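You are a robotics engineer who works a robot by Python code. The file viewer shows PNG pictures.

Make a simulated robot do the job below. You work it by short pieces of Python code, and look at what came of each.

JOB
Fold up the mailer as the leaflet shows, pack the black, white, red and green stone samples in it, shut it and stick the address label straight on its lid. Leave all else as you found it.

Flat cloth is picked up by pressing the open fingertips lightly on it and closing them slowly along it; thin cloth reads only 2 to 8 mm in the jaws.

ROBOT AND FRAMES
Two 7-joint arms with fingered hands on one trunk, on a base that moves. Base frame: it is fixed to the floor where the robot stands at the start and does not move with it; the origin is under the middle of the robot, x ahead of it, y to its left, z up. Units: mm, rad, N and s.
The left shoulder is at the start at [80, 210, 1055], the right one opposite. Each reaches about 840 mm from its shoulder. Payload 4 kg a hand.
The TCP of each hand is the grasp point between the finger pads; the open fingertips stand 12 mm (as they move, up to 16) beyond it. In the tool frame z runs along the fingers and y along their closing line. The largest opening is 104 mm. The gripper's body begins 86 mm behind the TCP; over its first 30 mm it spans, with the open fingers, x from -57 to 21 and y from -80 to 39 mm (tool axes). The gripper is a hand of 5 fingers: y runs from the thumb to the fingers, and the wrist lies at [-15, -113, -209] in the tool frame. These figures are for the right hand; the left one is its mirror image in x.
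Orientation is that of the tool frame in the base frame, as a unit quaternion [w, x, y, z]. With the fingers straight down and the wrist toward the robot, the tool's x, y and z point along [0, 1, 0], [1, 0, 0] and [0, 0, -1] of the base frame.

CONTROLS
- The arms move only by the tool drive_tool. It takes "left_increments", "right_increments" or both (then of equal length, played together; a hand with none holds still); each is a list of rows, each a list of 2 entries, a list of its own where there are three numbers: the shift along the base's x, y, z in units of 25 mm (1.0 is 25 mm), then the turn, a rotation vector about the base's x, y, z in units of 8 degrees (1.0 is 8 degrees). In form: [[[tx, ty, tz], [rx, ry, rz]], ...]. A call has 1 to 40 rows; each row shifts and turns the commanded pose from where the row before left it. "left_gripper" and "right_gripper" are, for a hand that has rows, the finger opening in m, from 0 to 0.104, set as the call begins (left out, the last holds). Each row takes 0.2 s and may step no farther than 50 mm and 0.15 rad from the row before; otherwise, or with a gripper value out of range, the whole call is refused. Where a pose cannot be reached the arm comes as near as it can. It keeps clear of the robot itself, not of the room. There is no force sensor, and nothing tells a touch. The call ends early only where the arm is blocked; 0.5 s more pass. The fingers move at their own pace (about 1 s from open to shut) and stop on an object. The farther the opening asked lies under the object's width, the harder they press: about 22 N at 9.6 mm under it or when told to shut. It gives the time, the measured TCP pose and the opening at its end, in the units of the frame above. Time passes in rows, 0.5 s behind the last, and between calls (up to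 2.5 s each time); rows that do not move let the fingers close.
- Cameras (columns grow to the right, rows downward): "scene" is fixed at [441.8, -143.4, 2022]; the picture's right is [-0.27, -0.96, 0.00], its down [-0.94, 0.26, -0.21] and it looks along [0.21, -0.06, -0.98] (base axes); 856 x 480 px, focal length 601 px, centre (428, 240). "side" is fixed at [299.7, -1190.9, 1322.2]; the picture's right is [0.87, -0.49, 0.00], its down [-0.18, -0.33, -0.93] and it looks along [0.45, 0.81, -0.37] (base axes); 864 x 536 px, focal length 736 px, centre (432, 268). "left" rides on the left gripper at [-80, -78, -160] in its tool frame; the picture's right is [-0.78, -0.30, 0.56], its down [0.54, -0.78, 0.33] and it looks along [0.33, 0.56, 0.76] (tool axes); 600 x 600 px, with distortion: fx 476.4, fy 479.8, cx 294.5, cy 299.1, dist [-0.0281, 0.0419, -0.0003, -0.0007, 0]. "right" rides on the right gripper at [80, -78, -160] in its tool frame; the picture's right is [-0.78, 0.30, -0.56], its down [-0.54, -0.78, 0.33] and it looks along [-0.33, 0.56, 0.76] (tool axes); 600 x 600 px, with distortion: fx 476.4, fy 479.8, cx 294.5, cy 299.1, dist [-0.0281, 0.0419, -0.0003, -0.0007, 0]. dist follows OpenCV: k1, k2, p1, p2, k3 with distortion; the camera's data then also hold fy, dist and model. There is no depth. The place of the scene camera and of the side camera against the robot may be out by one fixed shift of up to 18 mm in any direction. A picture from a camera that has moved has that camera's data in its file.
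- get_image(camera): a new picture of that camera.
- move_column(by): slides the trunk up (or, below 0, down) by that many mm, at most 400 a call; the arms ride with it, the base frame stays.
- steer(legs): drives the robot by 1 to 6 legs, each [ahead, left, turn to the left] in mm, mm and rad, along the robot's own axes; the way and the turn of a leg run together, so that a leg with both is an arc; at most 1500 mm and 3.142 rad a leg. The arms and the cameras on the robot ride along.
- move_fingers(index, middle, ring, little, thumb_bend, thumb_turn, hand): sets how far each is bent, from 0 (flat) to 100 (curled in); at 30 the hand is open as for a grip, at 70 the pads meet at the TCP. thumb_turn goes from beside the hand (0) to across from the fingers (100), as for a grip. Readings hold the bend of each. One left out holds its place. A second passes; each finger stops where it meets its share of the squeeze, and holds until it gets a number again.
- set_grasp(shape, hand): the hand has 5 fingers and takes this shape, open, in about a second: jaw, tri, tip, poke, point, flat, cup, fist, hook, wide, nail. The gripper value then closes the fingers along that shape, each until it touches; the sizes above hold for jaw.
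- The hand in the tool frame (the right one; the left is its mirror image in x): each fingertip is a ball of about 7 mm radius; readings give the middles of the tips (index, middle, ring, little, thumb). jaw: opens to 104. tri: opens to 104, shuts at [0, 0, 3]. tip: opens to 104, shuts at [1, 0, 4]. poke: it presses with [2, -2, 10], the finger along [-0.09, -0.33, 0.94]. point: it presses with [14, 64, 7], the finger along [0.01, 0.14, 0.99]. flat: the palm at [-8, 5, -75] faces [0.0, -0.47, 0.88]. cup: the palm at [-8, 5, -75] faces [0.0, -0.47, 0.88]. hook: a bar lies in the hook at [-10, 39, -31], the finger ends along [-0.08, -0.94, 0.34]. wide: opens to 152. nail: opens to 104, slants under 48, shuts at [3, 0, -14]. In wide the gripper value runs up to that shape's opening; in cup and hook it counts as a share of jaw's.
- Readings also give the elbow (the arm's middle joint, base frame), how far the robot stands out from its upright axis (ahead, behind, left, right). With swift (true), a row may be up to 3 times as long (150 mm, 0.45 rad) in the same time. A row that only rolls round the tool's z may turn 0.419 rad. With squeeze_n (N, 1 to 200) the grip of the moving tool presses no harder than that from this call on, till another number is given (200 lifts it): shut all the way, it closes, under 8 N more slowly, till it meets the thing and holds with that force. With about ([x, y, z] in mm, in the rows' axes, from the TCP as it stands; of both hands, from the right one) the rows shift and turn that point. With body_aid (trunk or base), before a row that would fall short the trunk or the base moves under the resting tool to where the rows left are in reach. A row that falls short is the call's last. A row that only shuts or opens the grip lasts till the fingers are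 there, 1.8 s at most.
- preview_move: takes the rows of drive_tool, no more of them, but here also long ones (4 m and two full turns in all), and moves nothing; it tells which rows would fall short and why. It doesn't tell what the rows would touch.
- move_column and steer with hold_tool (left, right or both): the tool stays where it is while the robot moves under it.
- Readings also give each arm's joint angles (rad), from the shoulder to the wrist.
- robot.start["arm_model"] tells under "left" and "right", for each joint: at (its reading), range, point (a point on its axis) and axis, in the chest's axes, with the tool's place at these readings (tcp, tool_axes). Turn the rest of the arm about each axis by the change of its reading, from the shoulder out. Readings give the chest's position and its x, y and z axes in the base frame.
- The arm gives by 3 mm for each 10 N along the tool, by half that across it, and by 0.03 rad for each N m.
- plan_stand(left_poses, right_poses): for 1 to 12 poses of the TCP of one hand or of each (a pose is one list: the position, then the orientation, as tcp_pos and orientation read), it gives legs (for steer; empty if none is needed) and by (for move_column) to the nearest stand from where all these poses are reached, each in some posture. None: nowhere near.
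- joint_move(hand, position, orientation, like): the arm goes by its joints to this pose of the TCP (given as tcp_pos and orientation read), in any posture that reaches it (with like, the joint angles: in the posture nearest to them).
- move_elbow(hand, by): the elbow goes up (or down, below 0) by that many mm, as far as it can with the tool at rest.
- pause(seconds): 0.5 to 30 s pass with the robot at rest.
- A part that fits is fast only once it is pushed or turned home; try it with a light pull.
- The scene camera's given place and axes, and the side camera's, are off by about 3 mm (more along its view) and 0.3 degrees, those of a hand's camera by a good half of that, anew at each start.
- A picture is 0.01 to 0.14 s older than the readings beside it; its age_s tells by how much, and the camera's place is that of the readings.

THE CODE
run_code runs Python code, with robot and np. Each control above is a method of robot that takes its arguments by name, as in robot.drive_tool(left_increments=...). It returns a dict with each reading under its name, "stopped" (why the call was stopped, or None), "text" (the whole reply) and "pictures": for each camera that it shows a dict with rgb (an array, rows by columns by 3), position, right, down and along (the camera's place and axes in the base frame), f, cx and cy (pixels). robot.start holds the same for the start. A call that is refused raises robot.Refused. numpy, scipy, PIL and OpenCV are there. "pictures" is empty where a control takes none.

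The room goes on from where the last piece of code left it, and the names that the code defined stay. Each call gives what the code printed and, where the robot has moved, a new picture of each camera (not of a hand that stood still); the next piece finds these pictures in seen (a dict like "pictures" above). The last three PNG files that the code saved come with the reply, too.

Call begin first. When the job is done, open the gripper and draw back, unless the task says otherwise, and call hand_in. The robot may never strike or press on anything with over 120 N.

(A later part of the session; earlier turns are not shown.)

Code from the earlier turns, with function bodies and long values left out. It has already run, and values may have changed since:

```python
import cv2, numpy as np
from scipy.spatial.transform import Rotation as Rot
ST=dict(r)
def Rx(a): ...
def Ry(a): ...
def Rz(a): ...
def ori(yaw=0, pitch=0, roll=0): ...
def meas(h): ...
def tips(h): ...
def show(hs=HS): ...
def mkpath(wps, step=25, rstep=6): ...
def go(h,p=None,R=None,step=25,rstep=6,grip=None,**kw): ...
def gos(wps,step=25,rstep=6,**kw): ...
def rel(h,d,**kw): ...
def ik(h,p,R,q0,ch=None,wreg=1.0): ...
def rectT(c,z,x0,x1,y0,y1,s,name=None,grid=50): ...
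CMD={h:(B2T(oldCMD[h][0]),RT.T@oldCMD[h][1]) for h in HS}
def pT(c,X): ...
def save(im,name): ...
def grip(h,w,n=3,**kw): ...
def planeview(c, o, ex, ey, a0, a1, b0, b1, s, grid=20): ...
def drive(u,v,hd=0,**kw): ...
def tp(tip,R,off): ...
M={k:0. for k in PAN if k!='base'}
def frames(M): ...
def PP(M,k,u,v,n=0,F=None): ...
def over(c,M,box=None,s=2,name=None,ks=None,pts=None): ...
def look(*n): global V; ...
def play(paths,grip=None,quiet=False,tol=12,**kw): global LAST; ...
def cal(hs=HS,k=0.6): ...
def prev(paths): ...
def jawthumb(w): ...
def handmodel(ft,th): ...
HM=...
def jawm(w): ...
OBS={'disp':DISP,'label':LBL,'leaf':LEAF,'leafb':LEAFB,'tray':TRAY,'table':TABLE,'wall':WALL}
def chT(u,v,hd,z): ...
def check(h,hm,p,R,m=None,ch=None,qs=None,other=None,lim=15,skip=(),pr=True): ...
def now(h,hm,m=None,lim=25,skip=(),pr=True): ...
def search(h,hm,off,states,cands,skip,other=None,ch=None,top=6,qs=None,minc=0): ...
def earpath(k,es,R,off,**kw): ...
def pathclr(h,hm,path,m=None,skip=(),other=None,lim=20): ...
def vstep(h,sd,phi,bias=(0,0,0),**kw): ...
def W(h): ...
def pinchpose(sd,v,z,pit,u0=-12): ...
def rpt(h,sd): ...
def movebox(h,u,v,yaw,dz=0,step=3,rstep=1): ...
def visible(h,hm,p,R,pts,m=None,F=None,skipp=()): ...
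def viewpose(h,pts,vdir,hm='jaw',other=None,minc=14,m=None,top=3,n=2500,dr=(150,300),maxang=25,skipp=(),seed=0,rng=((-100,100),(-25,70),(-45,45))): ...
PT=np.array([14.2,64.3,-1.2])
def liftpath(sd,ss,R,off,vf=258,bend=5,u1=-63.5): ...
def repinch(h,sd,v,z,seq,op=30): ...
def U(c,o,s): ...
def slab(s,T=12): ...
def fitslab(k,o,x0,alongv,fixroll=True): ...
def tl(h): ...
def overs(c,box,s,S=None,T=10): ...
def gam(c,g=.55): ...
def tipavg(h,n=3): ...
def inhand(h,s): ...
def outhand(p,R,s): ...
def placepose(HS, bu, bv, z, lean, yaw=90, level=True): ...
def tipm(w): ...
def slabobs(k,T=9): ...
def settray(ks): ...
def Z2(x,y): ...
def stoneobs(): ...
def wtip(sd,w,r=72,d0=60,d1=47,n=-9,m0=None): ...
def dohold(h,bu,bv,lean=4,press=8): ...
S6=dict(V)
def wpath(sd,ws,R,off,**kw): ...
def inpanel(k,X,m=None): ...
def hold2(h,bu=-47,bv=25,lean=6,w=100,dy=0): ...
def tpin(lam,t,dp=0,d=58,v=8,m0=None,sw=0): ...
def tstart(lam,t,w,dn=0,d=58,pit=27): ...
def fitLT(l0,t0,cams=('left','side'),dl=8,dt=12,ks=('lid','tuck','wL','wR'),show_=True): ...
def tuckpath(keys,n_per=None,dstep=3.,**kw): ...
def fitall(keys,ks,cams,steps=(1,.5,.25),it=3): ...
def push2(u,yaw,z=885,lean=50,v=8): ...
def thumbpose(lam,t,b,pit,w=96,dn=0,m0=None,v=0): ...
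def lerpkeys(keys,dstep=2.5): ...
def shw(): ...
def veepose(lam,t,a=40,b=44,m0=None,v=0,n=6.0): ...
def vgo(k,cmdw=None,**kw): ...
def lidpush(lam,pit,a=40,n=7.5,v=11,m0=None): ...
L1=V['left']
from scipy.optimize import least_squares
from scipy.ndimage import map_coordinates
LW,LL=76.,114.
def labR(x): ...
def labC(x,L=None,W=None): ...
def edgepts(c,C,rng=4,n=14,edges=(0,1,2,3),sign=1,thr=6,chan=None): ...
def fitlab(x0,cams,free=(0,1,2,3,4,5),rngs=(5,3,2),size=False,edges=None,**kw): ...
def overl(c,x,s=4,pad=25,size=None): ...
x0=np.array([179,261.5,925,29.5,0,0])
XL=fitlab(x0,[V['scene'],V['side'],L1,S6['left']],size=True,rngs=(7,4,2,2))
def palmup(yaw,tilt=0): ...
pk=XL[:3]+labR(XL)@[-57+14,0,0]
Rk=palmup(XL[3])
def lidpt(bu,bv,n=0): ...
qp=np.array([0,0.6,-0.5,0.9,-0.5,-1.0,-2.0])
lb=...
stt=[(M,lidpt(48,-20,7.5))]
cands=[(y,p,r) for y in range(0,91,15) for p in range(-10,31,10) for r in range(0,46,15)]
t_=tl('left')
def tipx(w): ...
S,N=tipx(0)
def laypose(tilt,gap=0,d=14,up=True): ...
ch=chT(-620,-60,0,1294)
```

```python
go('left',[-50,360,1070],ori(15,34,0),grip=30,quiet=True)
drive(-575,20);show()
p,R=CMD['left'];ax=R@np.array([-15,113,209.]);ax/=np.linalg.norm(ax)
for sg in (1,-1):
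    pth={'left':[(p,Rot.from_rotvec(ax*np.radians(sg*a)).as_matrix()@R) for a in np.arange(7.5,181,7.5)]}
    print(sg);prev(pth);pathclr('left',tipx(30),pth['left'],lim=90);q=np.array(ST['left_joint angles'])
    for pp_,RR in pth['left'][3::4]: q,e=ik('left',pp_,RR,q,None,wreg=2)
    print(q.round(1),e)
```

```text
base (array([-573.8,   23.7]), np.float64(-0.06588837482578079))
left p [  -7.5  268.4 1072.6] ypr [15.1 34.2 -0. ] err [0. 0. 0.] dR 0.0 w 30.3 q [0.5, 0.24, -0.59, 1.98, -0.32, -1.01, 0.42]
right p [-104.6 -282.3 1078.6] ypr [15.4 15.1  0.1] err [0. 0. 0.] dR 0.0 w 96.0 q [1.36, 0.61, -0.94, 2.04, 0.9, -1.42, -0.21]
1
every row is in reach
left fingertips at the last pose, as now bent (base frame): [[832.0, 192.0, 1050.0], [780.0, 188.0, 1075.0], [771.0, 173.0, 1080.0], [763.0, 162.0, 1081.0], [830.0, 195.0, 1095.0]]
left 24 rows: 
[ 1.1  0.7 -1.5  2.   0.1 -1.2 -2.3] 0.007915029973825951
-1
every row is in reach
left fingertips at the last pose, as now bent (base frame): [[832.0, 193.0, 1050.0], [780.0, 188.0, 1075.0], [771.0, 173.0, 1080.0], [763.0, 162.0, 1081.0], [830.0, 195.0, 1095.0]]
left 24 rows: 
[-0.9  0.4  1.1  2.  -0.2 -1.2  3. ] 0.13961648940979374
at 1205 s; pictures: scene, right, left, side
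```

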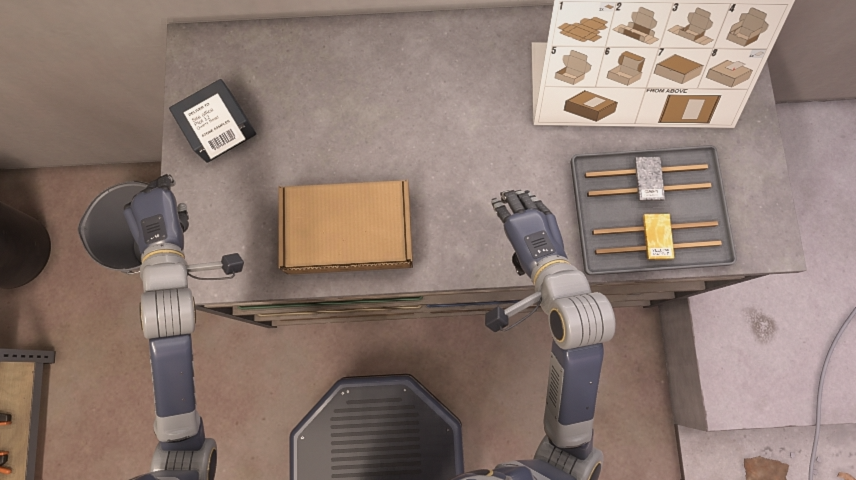

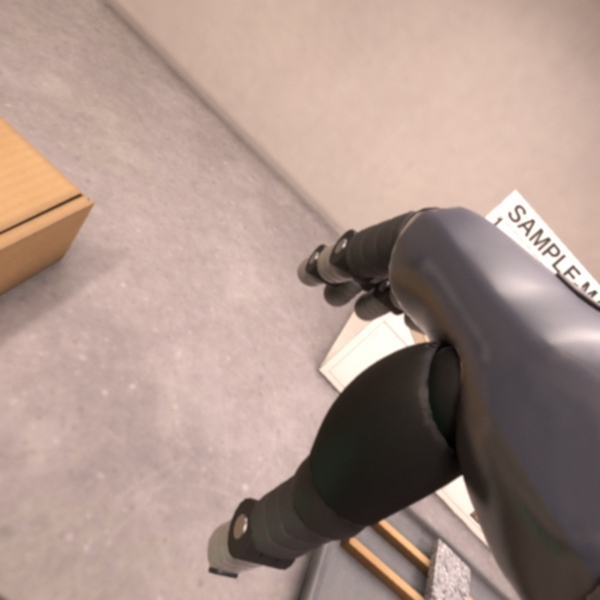

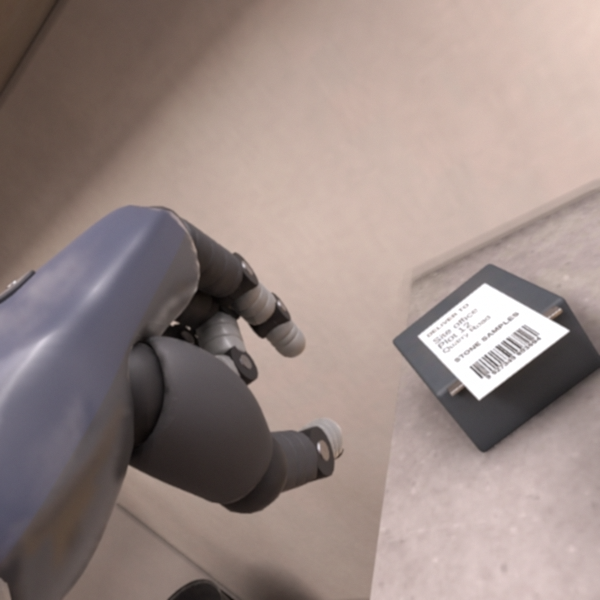

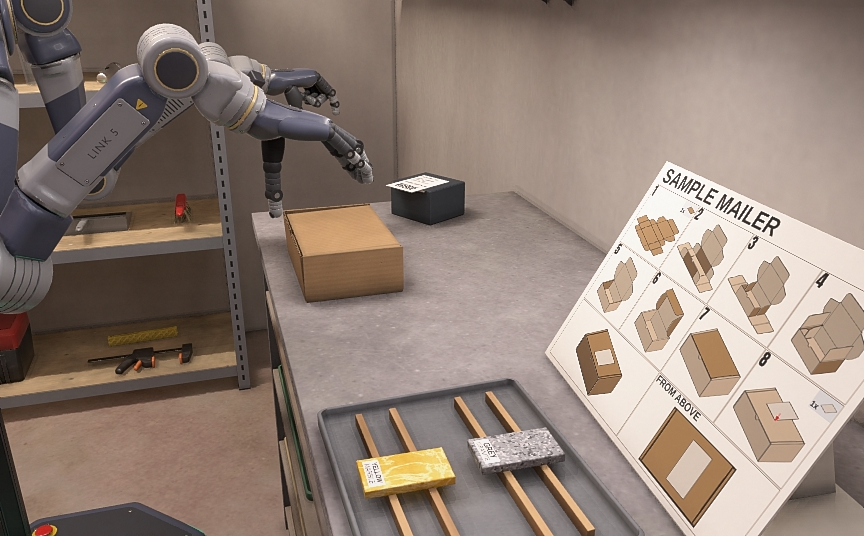

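```python
look('scene','side','left');SB=dict(V)
def fitbox(cams,x0=None,edges=None):
    global LL,LW
    a,b=LL,LW;LL,LW=164.,248.
    # box is orange against grey: use red-minus-blue
    cs=[{**c,'rgb':np.clip((c['rgb'][...,0].astype(float)-c['rgb'][...,2])*2.5,0,255)[...,None].repeat(3,2)} for c in cams]
    try: x=fitlab(np.array([M['u'],M['v'],931,M['yaw'],0,0]) if x0 is None else x0,cs,free=(0,1,3),rngs=(4,2,2),size=True,edges=edges)
    finally: LL,LW=a,b
    return x
XB=fitbox([SB['scene']],edges={0:(0,1,2,3)})
im=rectT(SB['scene'],931,-140,70,-140,160,4,None,20) if False else planeview(SB['scene'],[M['u'],M['v'],931],Rz(M['yaw'])@[0,-1,0],Rz(M['yaw'])@[-1,0,0],-150,150,-105,105,4,grid=20);save(im,'a.png')
pth={'left':[(p,Rot.from_rotvec(ax*np.radians(a)).as_matrix()@R) for a in np.arange(7.5,181,7.5)]};play(pth)
Rk=palmup(XL[3]);pk=tp(XL[:3]+labR(XL)@[-57+13,0,0],Rk,[0,0,3.5]);side=labR(XL)[:,1];axl=labR(XL)[:,0]
wps=[{'left':(pk+side*65-axl*35+[0,0,70],Rk)},{'left':(pk+side*65-axl*25,Rk)},{'left':(pk+side*20-axl*12,Rk)},{'left':(pk,Rk)}]
pth=mkpath(wps);prev(pth);pathclr('left',tipx(30),pth['left'],lim=30)
```

```text
[-33.1   7.8 931.    0.3   0.    0.  156.  249.8] n [56] med 0.05
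left p [  -7.   269.3 1071.1] ypr [-171.5  -91.     3.6] err [ 0.5  0.9 -1.5] dR 0.4 w 30.3 q [1.06, 0.59, -1.37, 1.98, 0.08, -1.25, -2.41]
every row is in reach
left fingertips at the last pose, as now bent (base frame): [[966.0, 135.0, 902.0], [920.0, 111.0, 927.0], [917.0, 93.0, 931.0], [914.0, 80.0, 932.0], [965.0, 134.0, 947.0]]
left 11 rows: label/f0d@10:13 sL/palm@10:15 disp/f0d@10:15 pL/palm@10:17 B/palm@10:17 eBL/palm@10:19 rL/palm@10:21 lid/palm@10:22 wL/palm@10:24 table/f0p@7:27
at 1214 s; pictures: scene, left, side, a.png
```

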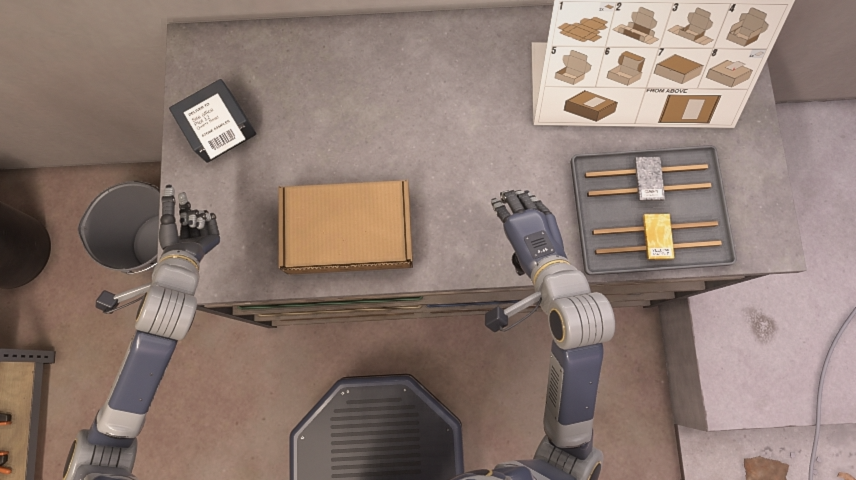

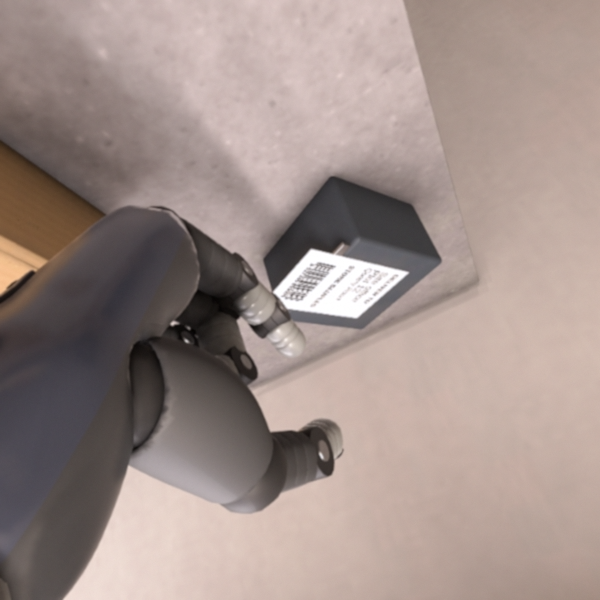

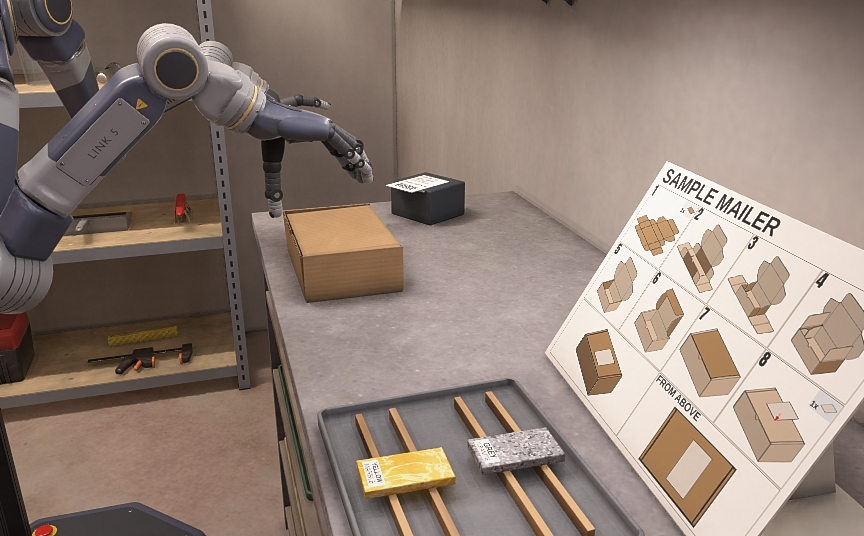

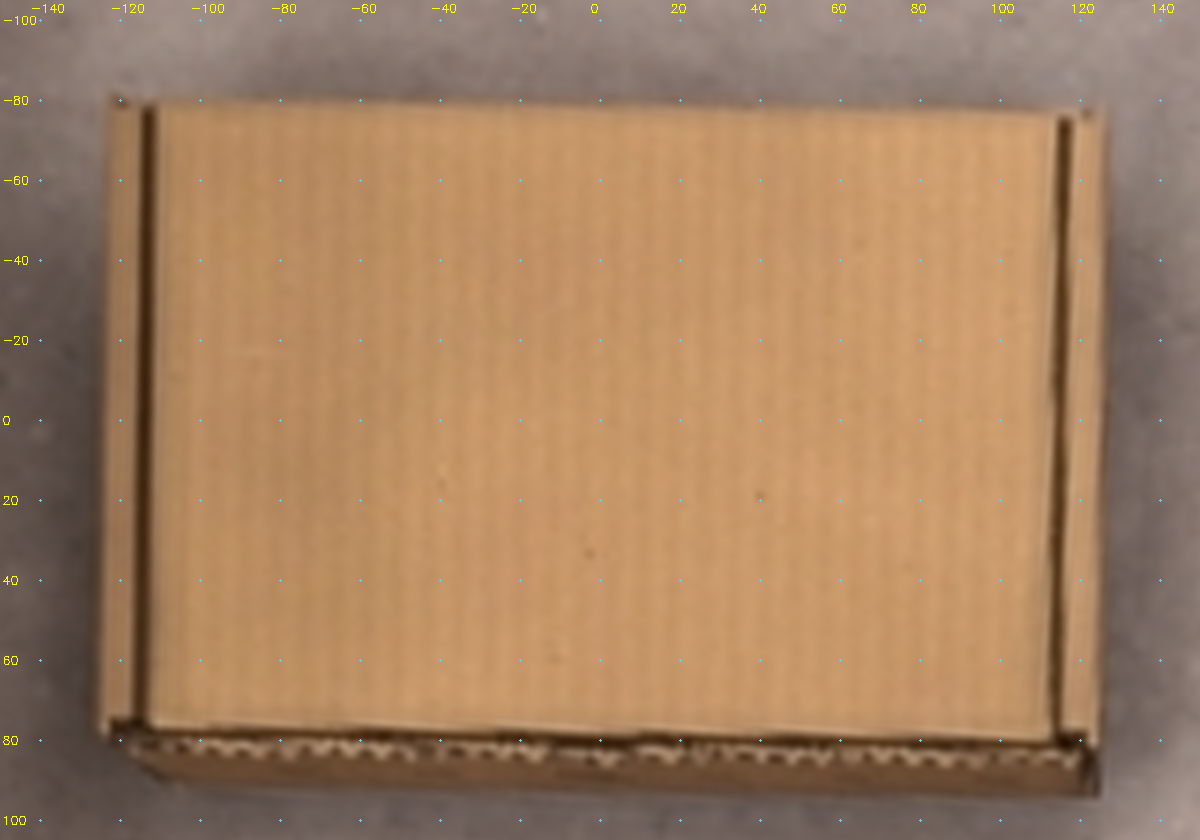

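```python
M.update(u=-34.3,v=7.8,yaw=0.3)
gos(wps[:2],quiet=True);cal('left')
look('left');L2=V['left'];x2=fitlab(XL,[L2,L1],rngs=(6,3,2))
gos(wps[2:],step=8,quiet=True);cal('left');show(['left'])
look('left','scene','side');L3=V['left'];x3=fitlab(XL,[L3,L2,L1],rngs=(6,3,2))
t=tips('left')[[0,4]];print(((t-XL[:3])@labR(XL)).round(1),((t-x3[:3])@labR(x3)).round(1));now('left',tipx(30))
save(np.hstack([overl(L2,XL),overl(L3,XL)]),'a.png')
```

```text
[176.5 260.3 925.4  29.5  -0.2  -0.3 114.   76. ] n [2, 56] med 0.08
left p [137.1 236.6 926.7] ypr [-150.3  -90.     0.1] err [-0.  -0.5  0.8] dR 0.1 w 30.3 q [0.18, 0.84, -1.11, 0.84, -0.19, -1.06, -1.71]
[180.3 261.9 926.   29.8  -0.4   1.5 114.   76. ] n [37, 21, 34] med 0.39
[[-43.8  -0.8 -20.6]
 [-45.7  -0.6  25.2]] [[-45.8  -0.8 -21.4]
 [-47.5   0.5  24.4]]
left now: label/f0d:11 sL/palm:16 disp/f0d:16 pL/palm:17 B/palm:18 eBL/palm:19 rL/palm:22 lid/palm:23 wL/palm:25
at 1223 s; pictures: scene, left, side, a.png
```

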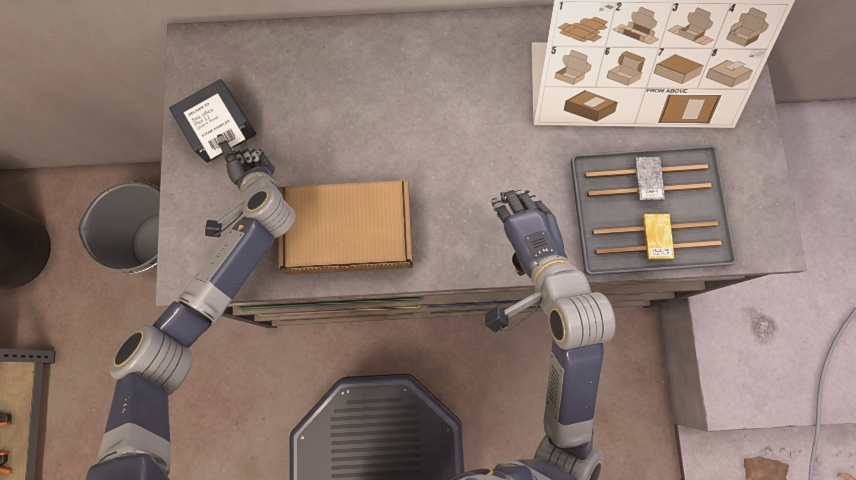

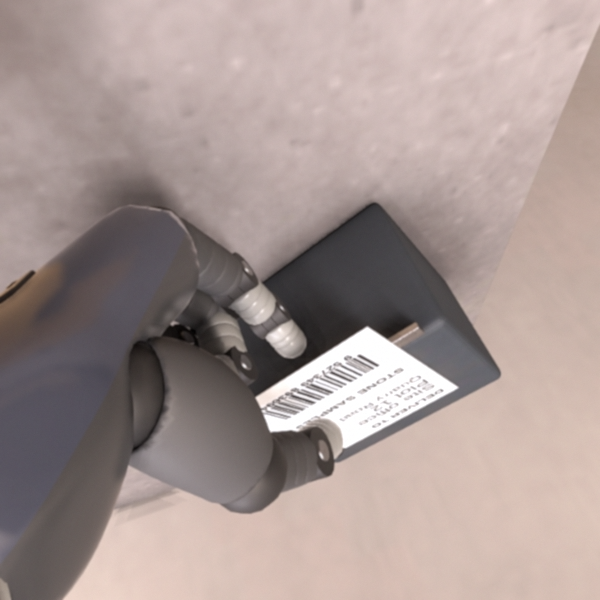

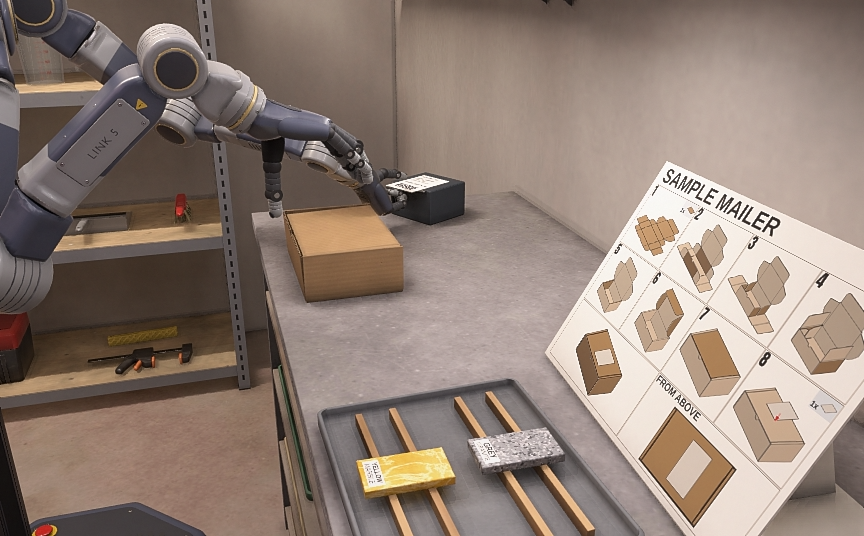

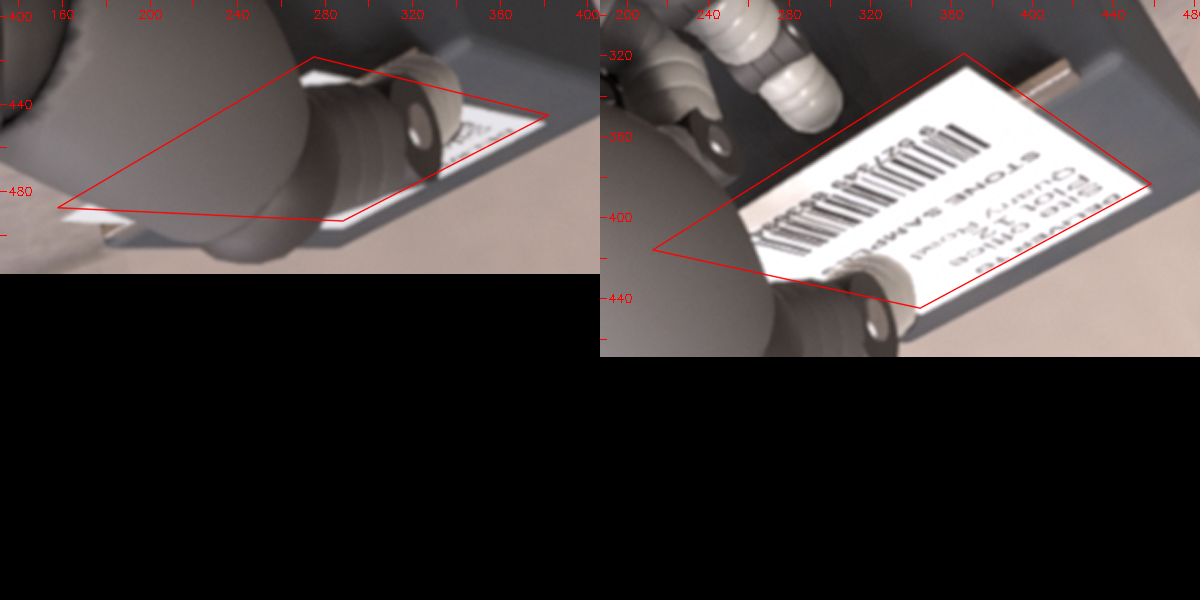

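```python
grip('left',9,n=5);look('left');La=V['left'];print(((tips('left')[[0,4]]-XL[:3])@labR(XL)).round(1))
save(over(La,None,(230,290,470,470),4,pts=tips('left')[[0,4]]),'a.png')
```

```text
[[-41.9   1.3 -10.9]
 [-43.1  -0.5  13.1]]
at 1227 s; pictures: scene, left, side, a.png
```

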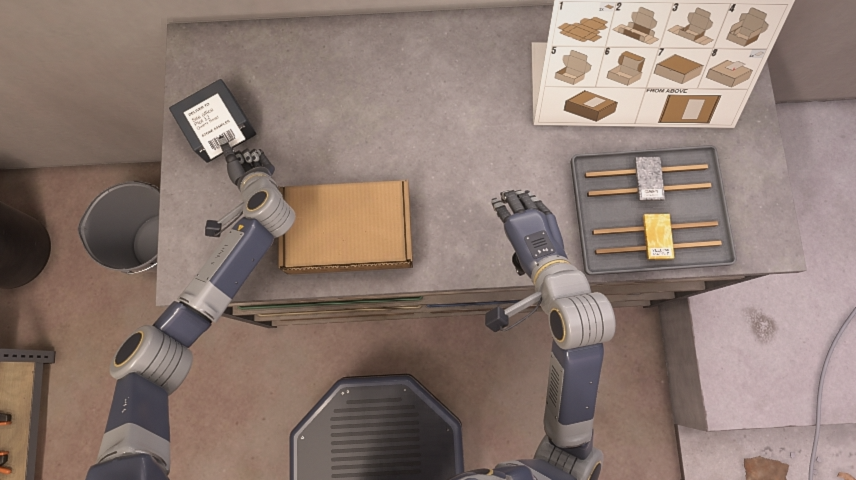

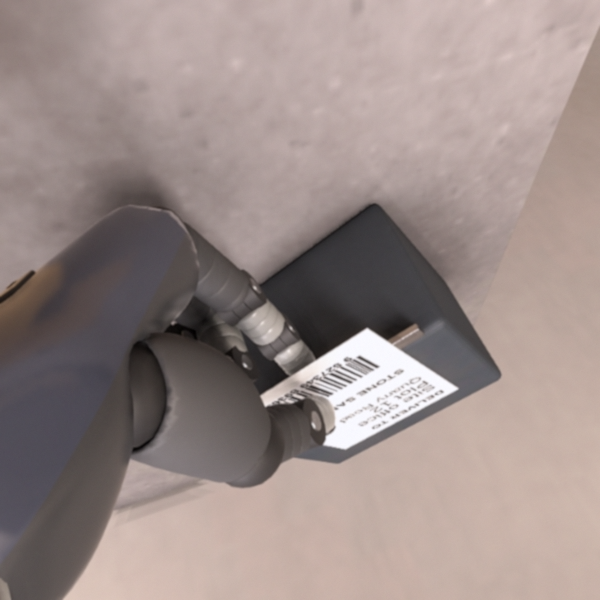

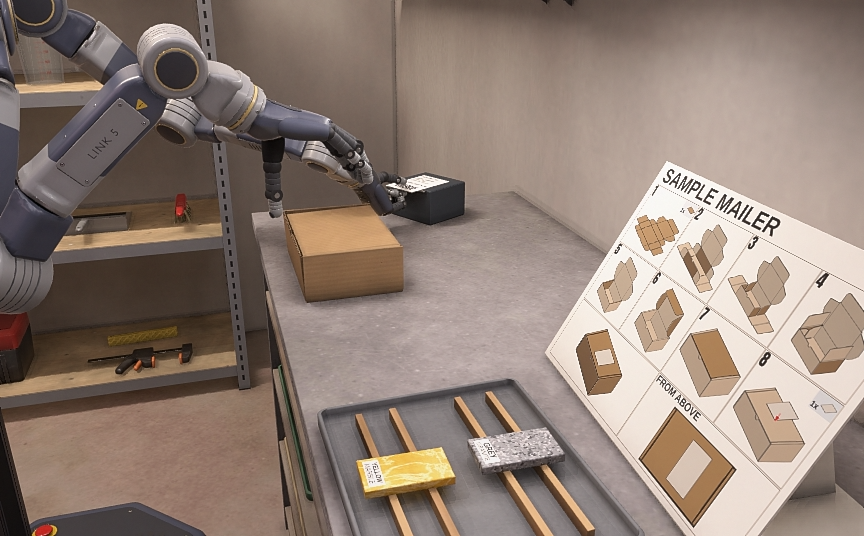

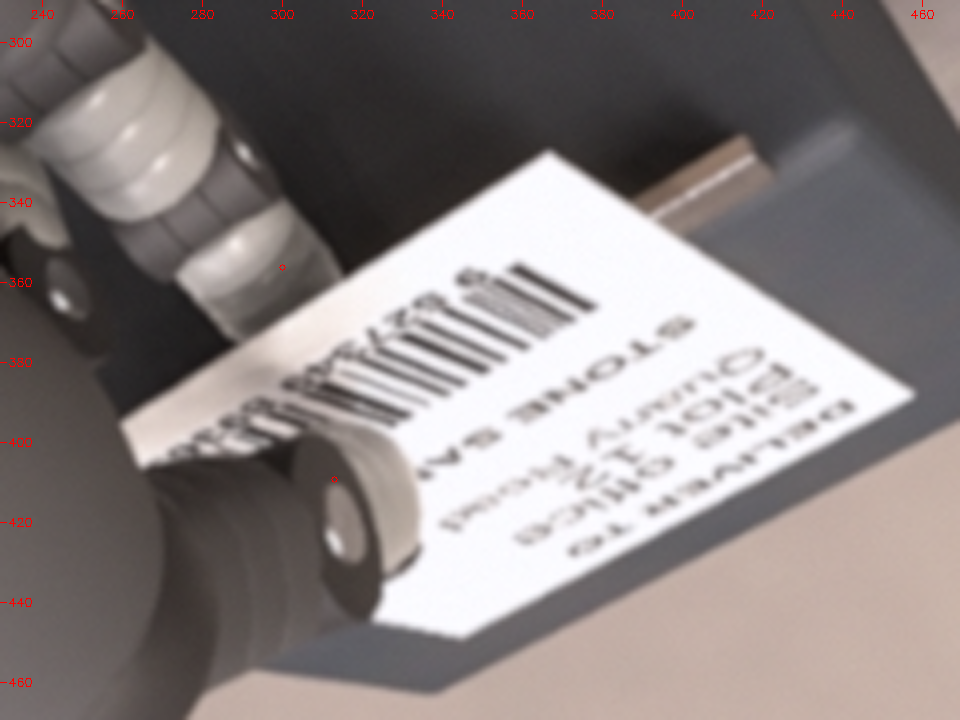

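```python
rel('left',[0,0,-.7],step=1,quiet=True)
grip('left',0,n=6,squeeze_n=15);show(['left']);print(((tips('left')[[0,4]]-XL[:3])@labR(XL)).round(1))
look('left');Lb=V['left']
rel('left',[0,0,10],step=2);look('left','scene','side');Lc=V['left']
save(np.hstack([over(c,None,(230,270,500,490),3) for c in (Lb,Lc)]),'a.png');save(over(V['side'],None,(340,140,480,240),7),'b.png')
```

```text
left p [138.5 239.1 926.1] ypr [-150.3  -89.9    0.2] err [1.3 2.  0.9] dR 0.2 w 0.0 q [0.18, 0.84, -1.11, 0.84, -0.19, -1.06, -1.71]
[[-41.3   2.4  -2.4]
 [-43.4   0.6   7.1]]
left p [137.9 235.9 934.3] ypr [-150.4  -90.     0.2] err [ 0.8 -1.1 -0.9] dR 0.1 w 0.0 q [0.2, 0.85, -1.1, 0.87, -0.18, -1.08, -1.73]
at 1233 s; pictures: scene, left, side, a.png, b.png
```

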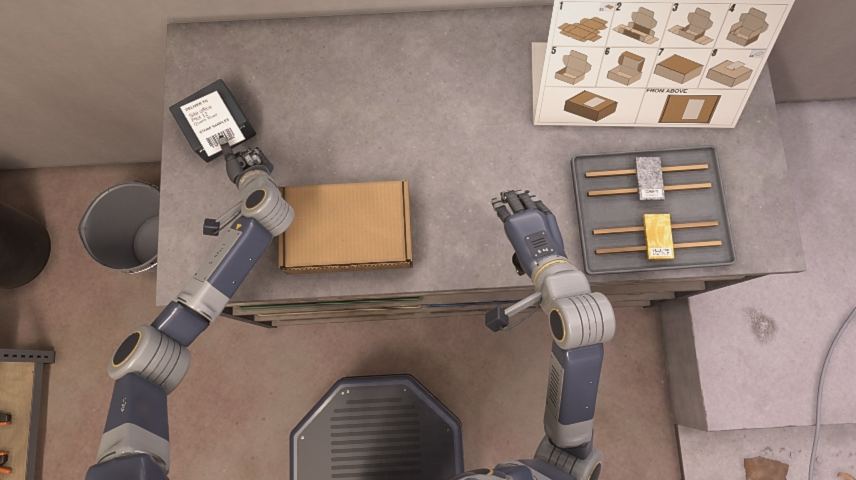

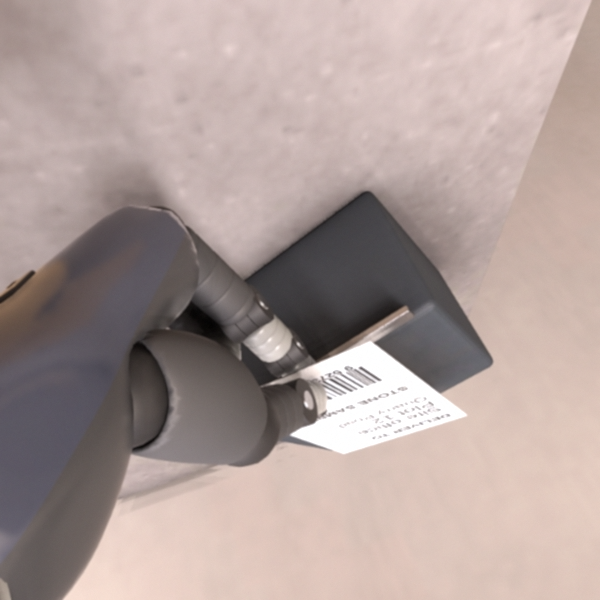

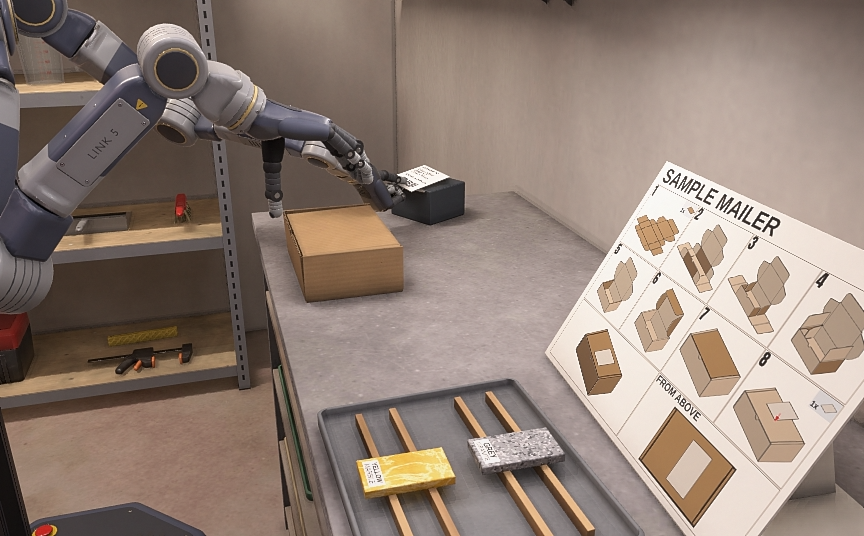

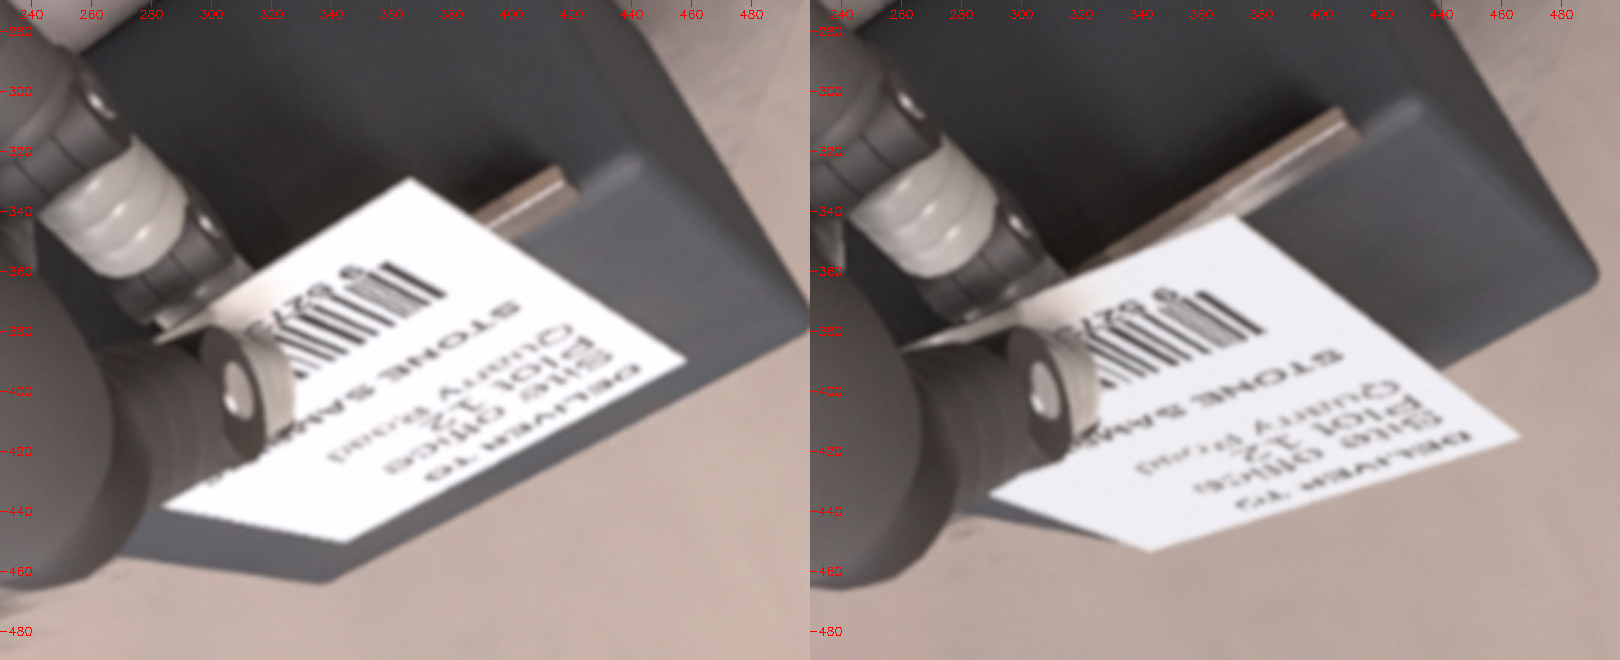

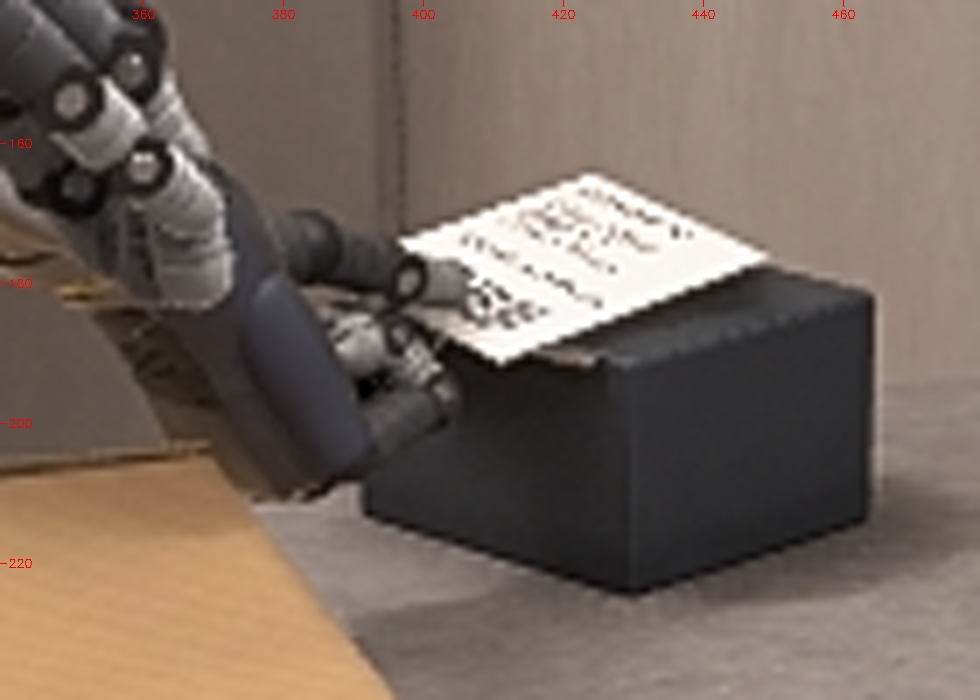

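```python
rel('left',[0,0,25],step=5,quiet=True)
look('left','scene','side');x0=XL[:6]+[0,0,35+4,0,-4,9];x1=fitlab(x0,[V['scene'],V['side']],rngs=(6,4,2,2))
save(np.hstack([overl(V[c],x1,size=500) for c in ('scene','side','left')]),'a.png')
def labinhand(x): p,R=meas('left');return (x[:3]-p)@R,R.T@labR(x)
def labout(p,R,H):
    Rl=R@H[1];return np.r_[p+R@H[0],Rot.from_matrix(Rl).as_euler('ZYX',degrees=True)]
HL=labinhand(x1);print(HL[0],labout(*meas('left'),HL),tl('left').round(1))
```

```text
[177.6 260.1 963.4  28.8  -5.1   9.2 114.   76. ] n [53, 50] med 0.15
[ 0.1 -2.8 45.1] [177.6 260.1 963.4  28.8  -5.1   9.2] [[ -1.9   3.7   4.5]
 [  9.2  -2.5 -57.7]
 [ 24.8  -4.2 -64.7]
 [ 37.4  -5.  -70.2]
 [  0.4  -5.8   2.8]]
at 1237 s; pictures: scene, left, side, a.png
```

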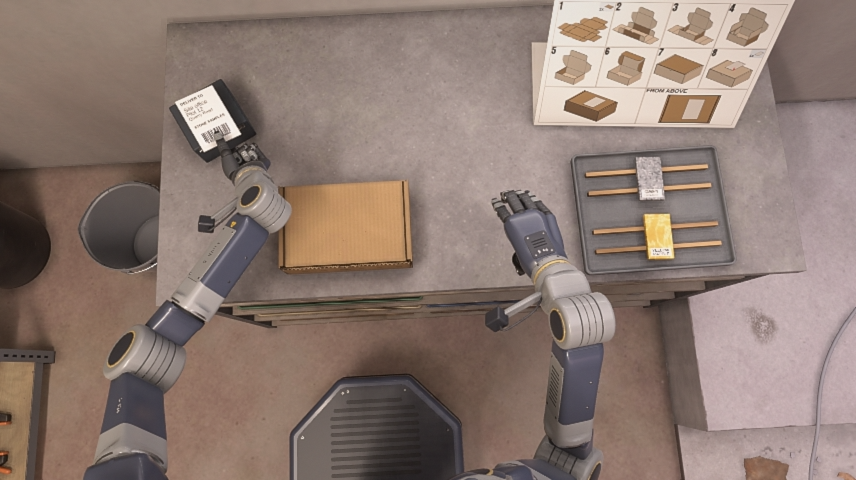

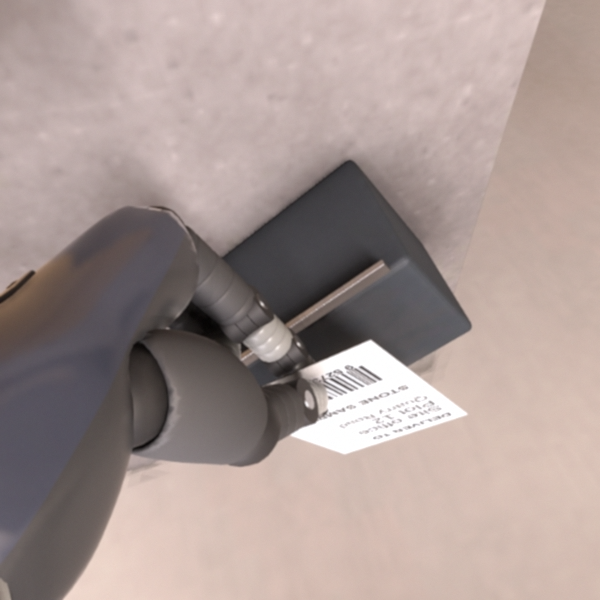

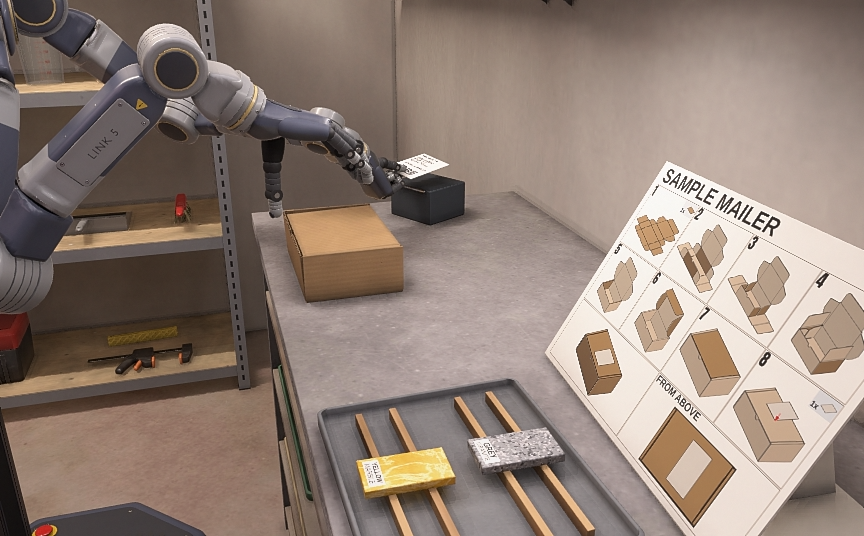

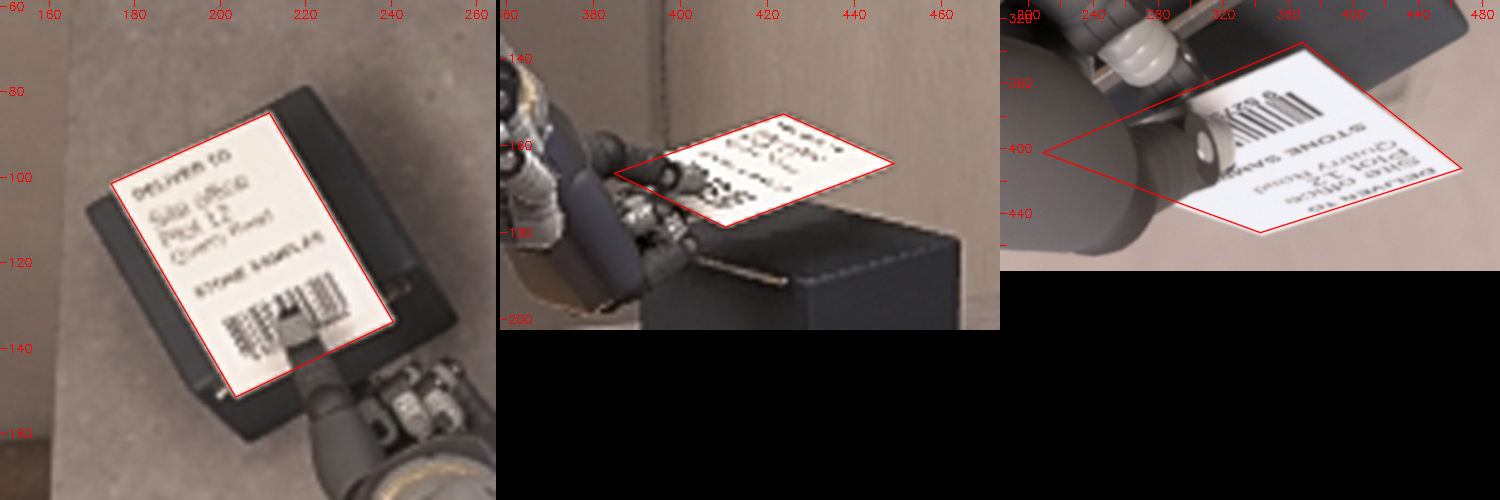

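```python
OBS.pop('label',None)
def lay(tilt,gap,du=0,dv=0,dyaw=0,H=None):
    H=H or HL;Rl=Rz(M['yaw']+dyaw)@Ry(tilt);far=lidpt(57.7+du,-20+dv,gap+.3);c=far-Rl[:,0]*57
    R=Rl@H[1].T;return c-R@H[0],R
for tilt in (9,11,13,15):
    print(tilt,end=' ');lb,q=check('left',tipx(0),*lay(tilt,0),qs=np.array(ST['left_joint angles']),lim=20)
p,R=CMD['left'];ph_,Rh_=lay(13,30)
wps=[{'left':(p+[-20,-10,45],R)},{'left':(ph_+[20,90,35],Rz(12)@Rh_)},{'left':(ph_,Rh_)}];pth=mkpath(wps,step=20,rstep=4);prev(pth);pathclr('left',tipx(0),pth['left'],lim=40,other=now('right',jawm(96),pr=False))
print([int(labC(labout(a,b,HL))[:,2].min()) for a,b in pth['left']])
```

```text
9 left [-77. -13. 948.] ik 0 [0.1, 0.6, -1.3, 1.6, -0.0, -1.4, -1.8] F/f0p:-8 tuck/f0m:-2 lid/f0m:-2
11 left [-77. -13. 952.] ik 0 [0.1, 0.6, -1.3, 1.6, 0.0, -1.5, -1.8] F/f0p:-3 tuck/f0m:3 lid/f0m:3
13 left [-76. -13. 955.] ik 0 [0.1, 0.6, -1.2, 1.6, 0.1, -1.5, -1.8] F/f0p:1 tuck/f0m:7 lid/f0m:7
15 left [-75. -13. 959.] ik 0 [0.1, 0.7, -1.2, 1.6, 0.1, -1.5, -1.9] F/f0p:6 tuck/f0m:12 lid/f0m:12
every row is in reach
left fingertips at the last pose, as now bent (base frame): [[704.0, -64.0, 980.0], [647.0, -62.0, 1008.0], [638.0, -76.0, 1013.0], [631.0, -86.0, 1018.0], [706.0, -65.0, 989.0]]
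left 20 rows: F/f0p@19:31 sL/palm@0:32 B/palm@0:33 pL/palm@0:34 eBL/palm@0:35 tuck/f0p@19:37 lid/f0p@19:37 rL/palm@0:38 wL/palm@0:40
[966, 981, 996, 998, 1000, 1002, 1002, 1001, 1000, 999, 998, 997, 997, 996, 996, 989, 982, 975, 968, 961]
at 1239 s; pictures: scene, left, side
```

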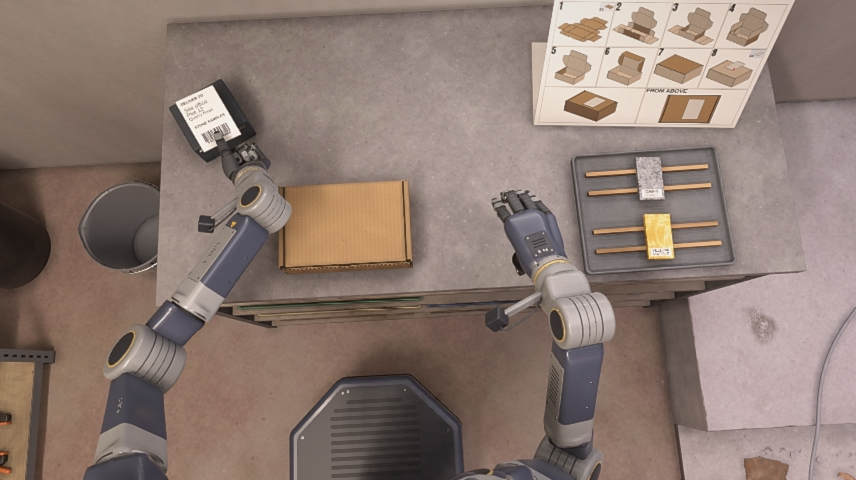

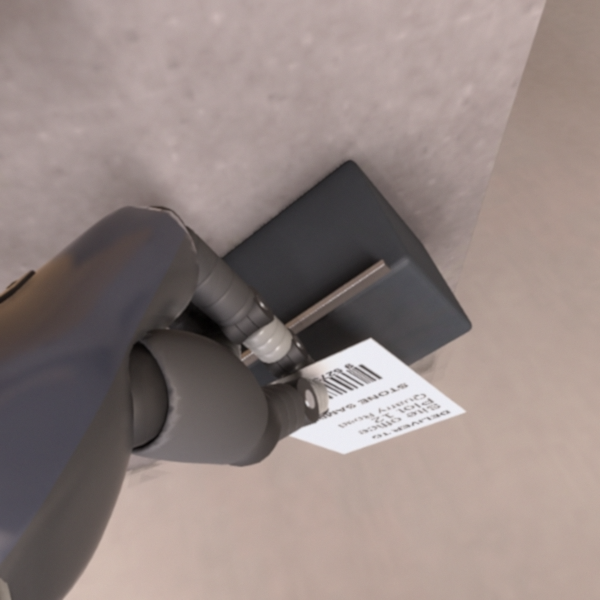

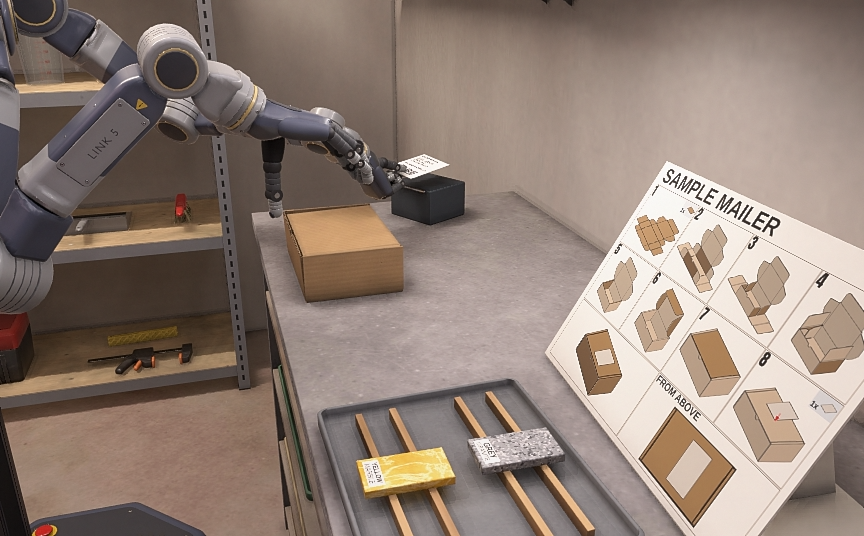

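```python
ph_,Rh_=lay(15,25)
wps=[{'left':(p+[-20,-10,45],R),'right':([-120,-330,1170],ori(20,15,0))},{'left':(ph_+[20,90,35],Rz(12)@Rh_)},{'left':(ph_,Rh_)}]
gos(wps,step=16,rstep=3);cal('left')
look('left','scene','side');x0=labout(*meas('left'),HL);print(x0.round(1));x1=fitlab(x0,[V['scene'],V['side']],rngs=(5,3,2,2))
save(np.hstack([overl(V[c],x1,size=500) for c in ('scene','side','left')]),'a.png')
```

```text
left p [-74.7 -12.4 984. ] ypr [-176.5  -69.2    8.7] err [0.9 0.4 0.3] dR 0.4 w 0.0 q [0.04, 0.68, -1.14, 1.65, 0.15, -1.59, -1.89]
right p [-121.2 -329.6 1171.4] ypr [19.6 15.2  0.2] err [-1.2  0.4  1.4] dR 0.5 w 96.0 q [1.34, 0.94, -0.71, 1.93, 1.26, -1.58, -0.2]
[-31.5 -11.9 970.8   0.3  15.4  -0.1]
[-30.9 -11.8 971.5   0.1  15.5  -0.3 114.   76. ] n [54, 53] med 0.15
at 1248 s; pictures: scene, right, left, side, a.png
```

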